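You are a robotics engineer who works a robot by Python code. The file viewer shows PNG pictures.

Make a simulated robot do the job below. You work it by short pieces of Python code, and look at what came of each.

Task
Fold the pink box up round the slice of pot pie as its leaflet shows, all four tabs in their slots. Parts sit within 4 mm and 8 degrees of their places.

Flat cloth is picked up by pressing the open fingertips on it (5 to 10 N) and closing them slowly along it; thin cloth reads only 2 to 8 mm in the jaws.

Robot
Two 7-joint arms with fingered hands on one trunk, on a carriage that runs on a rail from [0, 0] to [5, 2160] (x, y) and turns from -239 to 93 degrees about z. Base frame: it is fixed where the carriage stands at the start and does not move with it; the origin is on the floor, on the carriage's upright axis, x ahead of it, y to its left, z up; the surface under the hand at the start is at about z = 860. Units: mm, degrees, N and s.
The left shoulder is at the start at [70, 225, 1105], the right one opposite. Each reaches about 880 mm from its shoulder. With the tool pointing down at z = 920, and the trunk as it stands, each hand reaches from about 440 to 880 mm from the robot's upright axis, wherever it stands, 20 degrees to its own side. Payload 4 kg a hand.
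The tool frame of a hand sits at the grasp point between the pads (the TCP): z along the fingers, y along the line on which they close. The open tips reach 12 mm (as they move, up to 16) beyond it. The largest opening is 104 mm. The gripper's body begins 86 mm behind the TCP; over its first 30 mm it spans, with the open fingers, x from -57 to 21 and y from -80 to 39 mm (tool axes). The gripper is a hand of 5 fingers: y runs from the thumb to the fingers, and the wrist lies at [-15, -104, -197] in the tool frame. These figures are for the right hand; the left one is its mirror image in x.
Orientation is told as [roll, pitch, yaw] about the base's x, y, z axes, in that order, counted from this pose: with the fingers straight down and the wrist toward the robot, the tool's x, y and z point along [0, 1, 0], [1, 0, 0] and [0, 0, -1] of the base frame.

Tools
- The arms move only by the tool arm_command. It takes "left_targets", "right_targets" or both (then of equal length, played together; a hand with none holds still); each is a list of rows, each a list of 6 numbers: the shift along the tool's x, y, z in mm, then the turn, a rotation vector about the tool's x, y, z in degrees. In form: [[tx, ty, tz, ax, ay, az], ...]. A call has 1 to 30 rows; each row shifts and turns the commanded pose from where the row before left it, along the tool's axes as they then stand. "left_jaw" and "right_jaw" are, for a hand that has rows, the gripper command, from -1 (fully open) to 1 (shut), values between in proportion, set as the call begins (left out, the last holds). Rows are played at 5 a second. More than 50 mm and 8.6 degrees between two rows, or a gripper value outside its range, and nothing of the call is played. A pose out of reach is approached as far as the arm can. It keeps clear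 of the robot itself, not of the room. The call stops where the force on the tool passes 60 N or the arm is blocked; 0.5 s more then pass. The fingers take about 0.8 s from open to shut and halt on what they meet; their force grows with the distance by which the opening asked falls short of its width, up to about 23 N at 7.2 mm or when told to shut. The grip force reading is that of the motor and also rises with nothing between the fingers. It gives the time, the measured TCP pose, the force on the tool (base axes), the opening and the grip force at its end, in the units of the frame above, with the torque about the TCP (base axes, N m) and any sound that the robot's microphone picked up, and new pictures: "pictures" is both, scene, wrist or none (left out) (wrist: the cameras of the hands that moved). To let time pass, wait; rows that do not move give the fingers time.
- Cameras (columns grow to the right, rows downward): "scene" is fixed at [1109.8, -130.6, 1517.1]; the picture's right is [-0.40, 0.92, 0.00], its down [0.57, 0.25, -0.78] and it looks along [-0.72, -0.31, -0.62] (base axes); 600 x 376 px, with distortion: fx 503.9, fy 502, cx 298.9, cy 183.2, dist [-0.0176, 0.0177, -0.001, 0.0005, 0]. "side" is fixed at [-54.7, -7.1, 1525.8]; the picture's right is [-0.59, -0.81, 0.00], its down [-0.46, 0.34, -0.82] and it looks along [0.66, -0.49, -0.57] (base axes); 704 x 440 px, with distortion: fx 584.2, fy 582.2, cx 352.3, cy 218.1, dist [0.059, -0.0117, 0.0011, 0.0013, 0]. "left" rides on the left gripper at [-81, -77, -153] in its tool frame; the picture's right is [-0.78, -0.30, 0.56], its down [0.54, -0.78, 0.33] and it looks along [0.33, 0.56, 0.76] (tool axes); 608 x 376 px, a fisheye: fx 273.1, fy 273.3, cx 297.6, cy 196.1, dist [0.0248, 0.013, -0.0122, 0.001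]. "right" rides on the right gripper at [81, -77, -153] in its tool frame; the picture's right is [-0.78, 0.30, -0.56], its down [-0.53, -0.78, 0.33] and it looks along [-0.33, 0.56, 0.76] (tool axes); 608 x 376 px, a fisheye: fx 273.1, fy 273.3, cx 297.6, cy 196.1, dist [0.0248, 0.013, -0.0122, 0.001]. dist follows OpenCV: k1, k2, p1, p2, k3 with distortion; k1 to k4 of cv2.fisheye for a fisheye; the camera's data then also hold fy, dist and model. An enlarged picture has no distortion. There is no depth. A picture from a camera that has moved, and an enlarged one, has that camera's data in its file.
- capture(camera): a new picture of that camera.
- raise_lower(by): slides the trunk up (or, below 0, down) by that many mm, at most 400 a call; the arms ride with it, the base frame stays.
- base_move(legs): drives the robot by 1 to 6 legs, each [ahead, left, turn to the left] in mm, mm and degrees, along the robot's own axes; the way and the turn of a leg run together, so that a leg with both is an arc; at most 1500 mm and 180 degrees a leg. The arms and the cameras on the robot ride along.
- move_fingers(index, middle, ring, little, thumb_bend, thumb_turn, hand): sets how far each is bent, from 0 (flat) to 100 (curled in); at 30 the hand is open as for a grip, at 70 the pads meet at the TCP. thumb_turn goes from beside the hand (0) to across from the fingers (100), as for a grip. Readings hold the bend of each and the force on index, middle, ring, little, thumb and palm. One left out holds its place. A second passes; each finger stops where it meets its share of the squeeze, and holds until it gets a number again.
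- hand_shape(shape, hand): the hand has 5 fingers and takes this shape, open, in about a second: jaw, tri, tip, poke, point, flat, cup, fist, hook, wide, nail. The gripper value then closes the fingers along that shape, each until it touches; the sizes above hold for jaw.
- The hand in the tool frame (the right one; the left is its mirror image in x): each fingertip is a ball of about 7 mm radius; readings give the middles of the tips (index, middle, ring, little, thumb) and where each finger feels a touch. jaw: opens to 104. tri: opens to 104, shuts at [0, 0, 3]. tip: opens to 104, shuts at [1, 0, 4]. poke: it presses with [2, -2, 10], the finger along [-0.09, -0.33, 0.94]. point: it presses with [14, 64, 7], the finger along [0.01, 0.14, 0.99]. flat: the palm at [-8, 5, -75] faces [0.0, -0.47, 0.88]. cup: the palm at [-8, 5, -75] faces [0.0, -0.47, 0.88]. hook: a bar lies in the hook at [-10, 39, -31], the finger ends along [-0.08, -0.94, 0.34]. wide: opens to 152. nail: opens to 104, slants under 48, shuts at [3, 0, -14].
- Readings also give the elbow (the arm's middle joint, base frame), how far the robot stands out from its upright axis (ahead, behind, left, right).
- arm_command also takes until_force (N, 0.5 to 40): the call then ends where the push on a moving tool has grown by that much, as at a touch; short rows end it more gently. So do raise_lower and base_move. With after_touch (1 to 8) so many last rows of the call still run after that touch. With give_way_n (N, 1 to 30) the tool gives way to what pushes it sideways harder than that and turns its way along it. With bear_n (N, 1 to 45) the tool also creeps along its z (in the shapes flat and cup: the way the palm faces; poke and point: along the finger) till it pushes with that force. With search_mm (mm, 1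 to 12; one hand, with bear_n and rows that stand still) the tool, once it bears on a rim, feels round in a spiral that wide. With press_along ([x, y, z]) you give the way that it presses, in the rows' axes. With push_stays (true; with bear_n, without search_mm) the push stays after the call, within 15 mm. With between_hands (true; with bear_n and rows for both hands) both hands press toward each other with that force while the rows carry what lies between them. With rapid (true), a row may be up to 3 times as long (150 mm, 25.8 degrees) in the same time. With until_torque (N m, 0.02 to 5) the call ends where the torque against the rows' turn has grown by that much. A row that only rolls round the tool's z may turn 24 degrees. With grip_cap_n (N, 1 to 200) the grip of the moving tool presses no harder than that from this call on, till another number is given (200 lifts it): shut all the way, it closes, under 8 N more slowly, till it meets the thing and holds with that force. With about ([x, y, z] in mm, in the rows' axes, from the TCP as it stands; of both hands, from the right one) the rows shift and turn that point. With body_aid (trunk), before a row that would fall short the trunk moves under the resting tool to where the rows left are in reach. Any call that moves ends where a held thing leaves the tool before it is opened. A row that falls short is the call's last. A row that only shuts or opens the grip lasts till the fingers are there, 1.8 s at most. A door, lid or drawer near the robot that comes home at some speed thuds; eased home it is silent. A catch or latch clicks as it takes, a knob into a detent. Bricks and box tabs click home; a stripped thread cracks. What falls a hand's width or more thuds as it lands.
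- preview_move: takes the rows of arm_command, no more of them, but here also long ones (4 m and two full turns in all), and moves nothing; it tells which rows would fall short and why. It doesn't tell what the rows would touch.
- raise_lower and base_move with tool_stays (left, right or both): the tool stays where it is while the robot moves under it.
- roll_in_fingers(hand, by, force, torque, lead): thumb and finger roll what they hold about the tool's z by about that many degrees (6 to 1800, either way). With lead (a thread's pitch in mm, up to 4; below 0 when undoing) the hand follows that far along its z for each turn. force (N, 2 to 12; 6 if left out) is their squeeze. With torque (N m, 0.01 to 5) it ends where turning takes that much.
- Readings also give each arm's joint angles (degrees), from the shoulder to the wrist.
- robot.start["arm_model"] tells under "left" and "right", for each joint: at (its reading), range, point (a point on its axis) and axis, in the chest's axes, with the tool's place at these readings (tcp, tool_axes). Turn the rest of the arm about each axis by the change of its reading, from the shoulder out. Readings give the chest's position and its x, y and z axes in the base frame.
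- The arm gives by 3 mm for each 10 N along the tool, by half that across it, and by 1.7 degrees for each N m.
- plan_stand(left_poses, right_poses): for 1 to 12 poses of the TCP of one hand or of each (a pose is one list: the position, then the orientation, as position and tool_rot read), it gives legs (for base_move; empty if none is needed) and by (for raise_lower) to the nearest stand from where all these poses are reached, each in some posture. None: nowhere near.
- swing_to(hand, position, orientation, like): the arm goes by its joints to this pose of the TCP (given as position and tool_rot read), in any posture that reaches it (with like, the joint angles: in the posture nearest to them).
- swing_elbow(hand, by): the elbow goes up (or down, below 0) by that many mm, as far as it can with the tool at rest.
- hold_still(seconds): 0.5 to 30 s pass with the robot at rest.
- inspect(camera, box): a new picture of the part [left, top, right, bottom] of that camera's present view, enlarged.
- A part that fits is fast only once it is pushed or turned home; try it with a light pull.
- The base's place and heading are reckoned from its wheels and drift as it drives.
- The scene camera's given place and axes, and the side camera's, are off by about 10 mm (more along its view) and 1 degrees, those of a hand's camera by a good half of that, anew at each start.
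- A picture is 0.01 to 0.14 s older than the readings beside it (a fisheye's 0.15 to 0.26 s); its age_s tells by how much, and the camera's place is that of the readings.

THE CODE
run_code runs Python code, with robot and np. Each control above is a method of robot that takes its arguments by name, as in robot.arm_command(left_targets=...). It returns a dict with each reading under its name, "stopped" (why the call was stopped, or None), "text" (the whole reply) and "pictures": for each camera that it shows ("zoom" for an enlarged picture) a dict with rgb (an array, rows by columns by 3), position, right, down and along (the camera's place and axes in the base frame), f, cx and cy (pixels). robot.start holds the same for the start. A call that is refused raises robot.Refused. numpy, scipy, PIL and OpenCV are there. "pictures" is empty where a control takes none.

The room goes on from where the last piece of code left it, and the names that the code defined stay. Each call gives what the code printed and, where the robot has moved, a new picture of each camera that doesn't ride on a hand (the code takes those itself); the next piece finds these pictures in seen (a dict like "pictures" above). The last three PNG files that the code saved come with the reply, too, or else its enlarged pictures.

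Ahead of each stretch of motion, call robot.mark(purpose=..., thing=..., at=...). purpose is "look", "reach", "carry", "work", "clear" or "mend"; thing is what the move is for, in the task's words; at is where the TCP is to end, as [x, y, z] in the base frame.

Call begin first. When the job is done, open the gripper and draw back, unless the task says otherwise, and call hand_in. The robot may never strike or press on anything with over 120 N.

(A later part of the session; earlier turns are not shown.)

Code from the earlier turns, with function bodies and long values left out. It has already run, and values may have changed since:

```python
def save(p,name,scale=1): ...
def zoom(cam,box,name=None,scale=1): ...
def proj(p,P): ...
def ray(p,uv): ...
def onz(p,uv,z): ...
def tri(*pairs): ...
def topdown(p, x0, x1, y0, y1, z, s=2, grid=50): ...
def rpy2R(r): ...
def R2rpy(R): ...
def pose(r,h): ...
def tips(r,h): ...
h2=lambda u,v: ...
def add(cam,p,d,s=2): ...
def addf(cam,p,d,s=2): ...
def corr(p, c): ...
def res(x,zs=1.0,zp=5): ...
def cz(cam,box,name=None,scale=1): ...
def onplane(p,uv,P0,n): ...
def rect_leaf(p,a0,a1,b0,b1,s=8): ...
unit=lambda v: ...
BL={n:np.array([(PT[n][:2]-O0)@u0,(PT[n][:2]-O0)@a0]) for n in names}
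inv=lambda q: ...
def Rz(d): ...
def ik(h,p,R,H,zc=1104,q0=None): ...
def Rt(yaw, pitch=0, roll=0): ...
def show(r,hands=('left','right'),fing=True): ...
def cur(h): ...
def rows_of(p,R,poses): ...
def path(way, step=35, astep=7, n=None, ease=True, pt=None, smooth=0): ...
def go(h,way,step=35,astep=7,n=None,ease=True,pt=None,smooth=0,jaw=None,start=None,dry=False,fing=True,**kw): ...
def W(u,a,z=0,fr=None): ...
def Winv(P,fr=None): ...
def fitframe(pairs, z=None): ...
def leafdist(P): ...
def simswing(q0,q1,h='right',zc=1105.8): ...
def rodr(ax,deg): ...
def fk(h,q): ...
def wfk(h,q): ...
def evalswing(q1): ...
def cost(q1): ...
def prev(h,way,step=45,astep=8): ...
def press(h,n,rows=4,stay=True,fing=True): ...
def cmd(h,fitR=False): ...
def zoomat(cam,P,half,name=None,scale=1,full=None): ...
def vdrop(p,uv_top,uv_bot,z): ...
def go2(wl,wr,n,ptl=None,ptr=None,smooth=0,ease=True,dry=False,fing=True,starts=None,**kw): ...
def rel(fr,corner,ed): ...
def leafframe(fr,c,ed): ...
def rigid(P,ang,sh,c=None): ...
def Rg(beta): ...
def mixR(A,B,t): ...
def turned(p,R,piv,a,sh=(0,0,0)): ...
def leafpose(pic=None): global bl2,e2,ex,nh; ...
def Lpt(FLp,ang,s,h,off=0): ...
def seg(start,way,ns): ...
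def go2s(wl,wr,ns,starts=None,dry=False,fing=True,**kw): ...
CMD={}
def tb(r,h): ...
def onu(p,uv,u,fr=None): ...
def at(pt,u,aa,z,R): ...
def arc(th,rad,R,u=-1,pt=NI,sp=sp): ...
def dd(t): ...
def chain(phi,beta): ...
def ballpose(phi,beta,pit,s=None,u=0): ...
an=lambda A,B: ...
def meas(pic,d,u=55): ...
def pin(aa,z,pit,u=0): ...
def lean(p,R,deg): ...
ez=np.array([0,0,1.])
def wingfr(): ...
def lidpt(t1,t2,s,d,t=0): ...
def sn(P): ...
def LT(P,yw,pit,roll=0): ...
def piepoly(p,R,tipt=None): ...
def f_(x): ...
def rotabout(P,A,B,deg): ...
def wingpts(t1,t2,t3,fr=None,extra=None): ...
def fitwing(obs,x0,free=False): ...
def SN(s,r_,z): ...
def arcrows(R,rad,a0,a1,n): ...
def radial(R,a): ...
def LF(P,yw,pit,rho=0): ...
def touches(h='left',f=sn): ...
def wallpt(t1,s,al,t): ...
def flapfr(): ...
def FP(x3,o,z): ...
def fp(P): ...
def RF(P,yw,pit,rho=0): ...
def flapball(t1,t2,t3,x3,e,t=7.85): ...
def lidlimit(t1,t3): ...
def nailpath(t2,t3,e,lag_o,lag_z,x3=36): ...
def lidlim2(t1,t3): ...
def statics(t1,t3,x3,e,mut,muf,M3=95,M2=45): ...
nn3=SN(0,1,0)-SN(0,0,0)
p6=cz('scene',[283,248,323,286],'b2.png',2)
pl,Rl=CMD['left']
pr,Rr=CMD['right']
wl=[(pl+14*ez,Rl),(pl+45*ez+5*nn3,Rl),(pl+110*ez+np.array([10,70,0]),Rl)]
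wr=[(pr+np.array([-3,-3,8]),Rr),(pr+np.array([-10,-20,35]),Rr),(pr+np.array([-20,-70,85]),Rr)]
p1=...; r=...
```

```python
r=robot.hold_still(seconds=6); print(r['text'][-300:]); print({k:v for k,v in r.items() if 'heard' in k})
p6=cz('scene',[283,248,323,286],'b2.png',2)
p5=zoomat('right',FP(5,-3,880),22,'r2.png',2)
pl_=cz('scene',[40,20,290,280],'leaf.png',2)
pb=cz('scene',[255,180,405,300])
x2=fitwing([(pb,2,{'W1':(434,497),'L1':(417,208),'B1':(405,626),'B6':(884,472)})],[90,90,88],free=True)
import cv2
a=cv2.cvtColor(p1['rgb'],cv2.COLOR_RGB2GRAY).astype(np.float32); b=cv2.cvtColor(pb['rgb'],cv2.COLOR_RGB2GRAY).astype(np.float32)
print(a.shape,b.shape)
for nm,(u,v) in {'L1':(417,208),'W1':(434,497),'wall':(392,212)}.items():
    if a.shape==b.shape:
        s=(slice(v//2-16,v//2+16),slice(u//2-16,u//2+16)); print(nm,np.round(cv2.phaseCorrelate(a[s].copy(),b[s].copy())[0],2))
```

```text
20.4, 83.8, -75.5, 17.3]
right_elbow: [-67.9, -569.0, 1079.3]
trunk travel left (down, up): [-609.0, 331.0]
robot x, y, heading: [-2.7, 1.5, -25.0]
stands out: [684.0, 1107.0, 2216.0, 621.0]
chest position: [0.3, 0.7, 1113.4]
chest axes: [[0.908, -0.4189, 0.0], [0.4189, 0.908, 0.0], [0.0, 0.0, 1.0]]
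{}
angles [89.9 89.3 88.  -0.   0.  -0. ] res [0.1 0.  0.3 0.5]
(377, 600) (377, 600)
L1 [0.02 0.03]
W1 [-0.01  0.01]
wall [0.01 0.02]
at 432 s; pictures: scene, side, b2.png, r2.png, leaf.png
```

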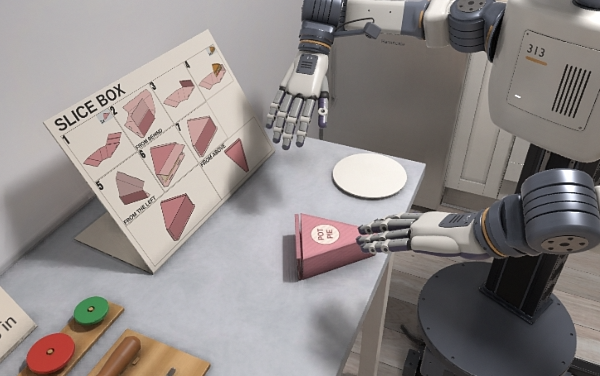

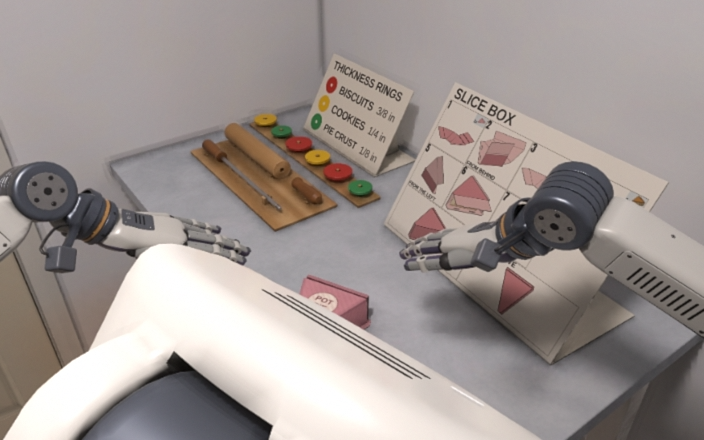

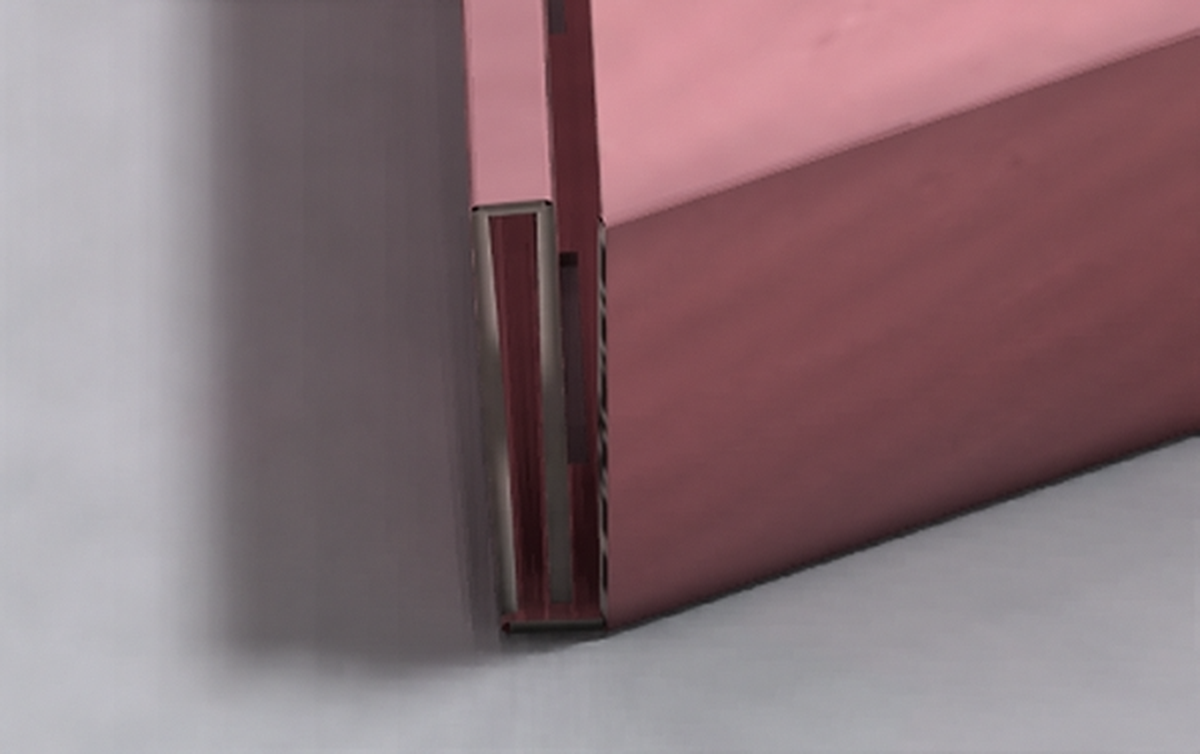

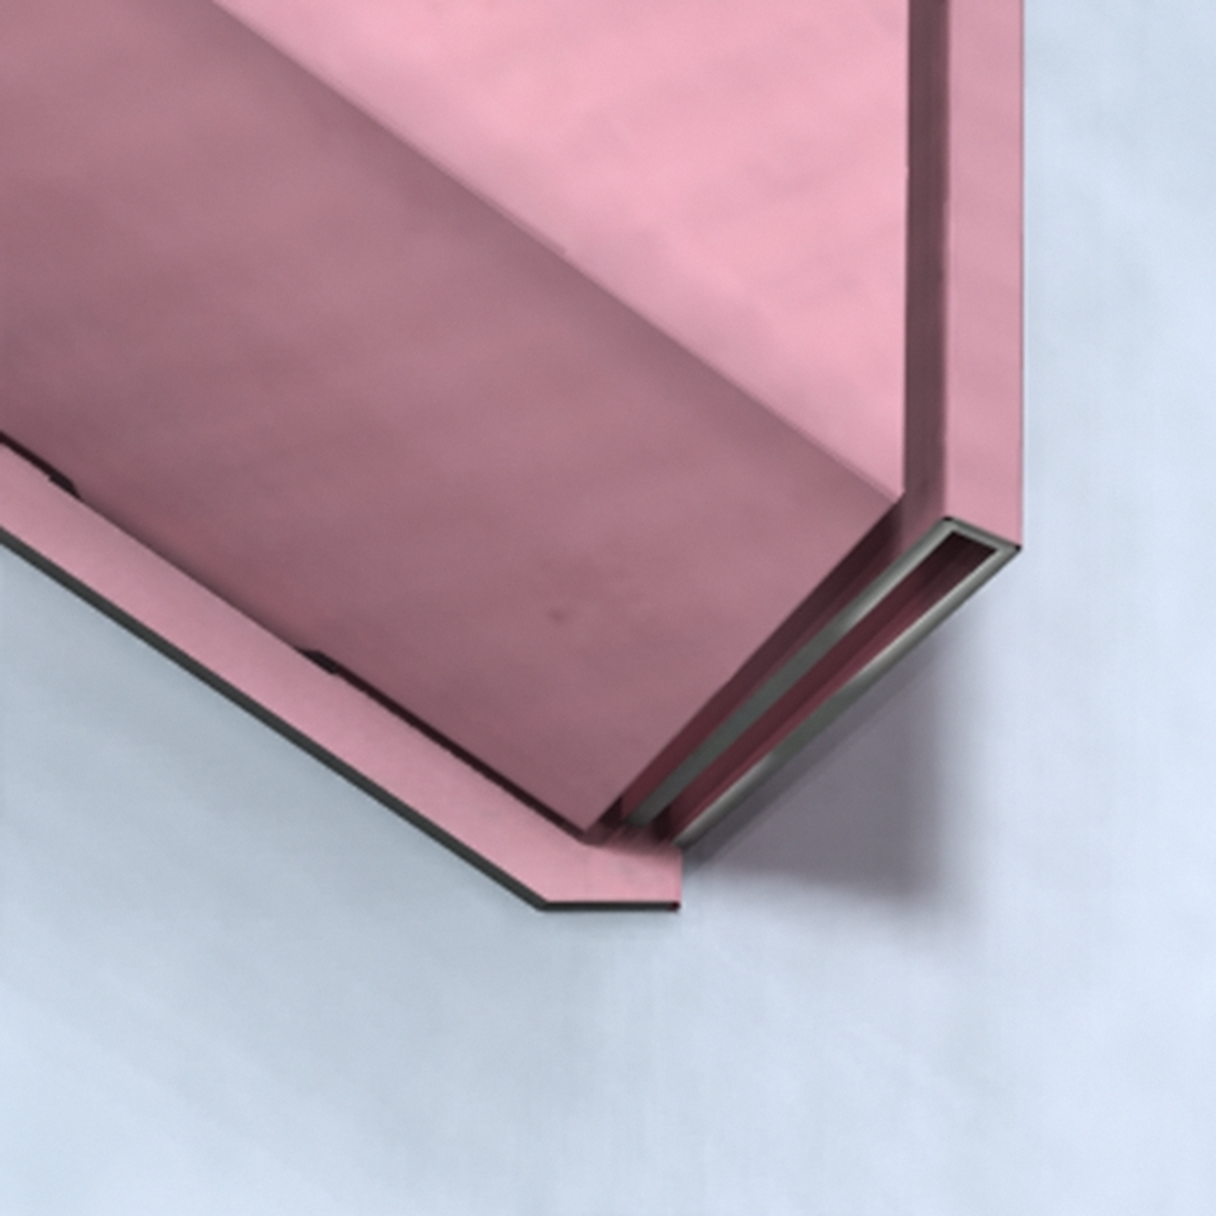

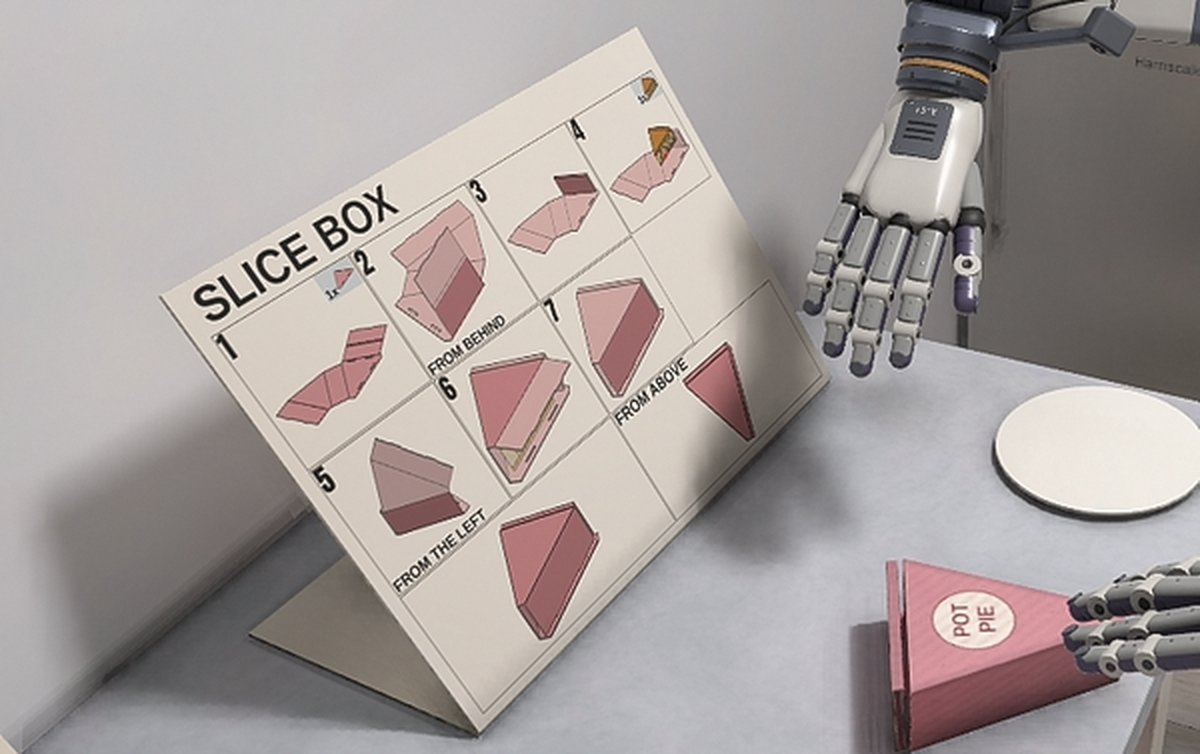

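Request:
hand_in()

```text
Handed in.
```

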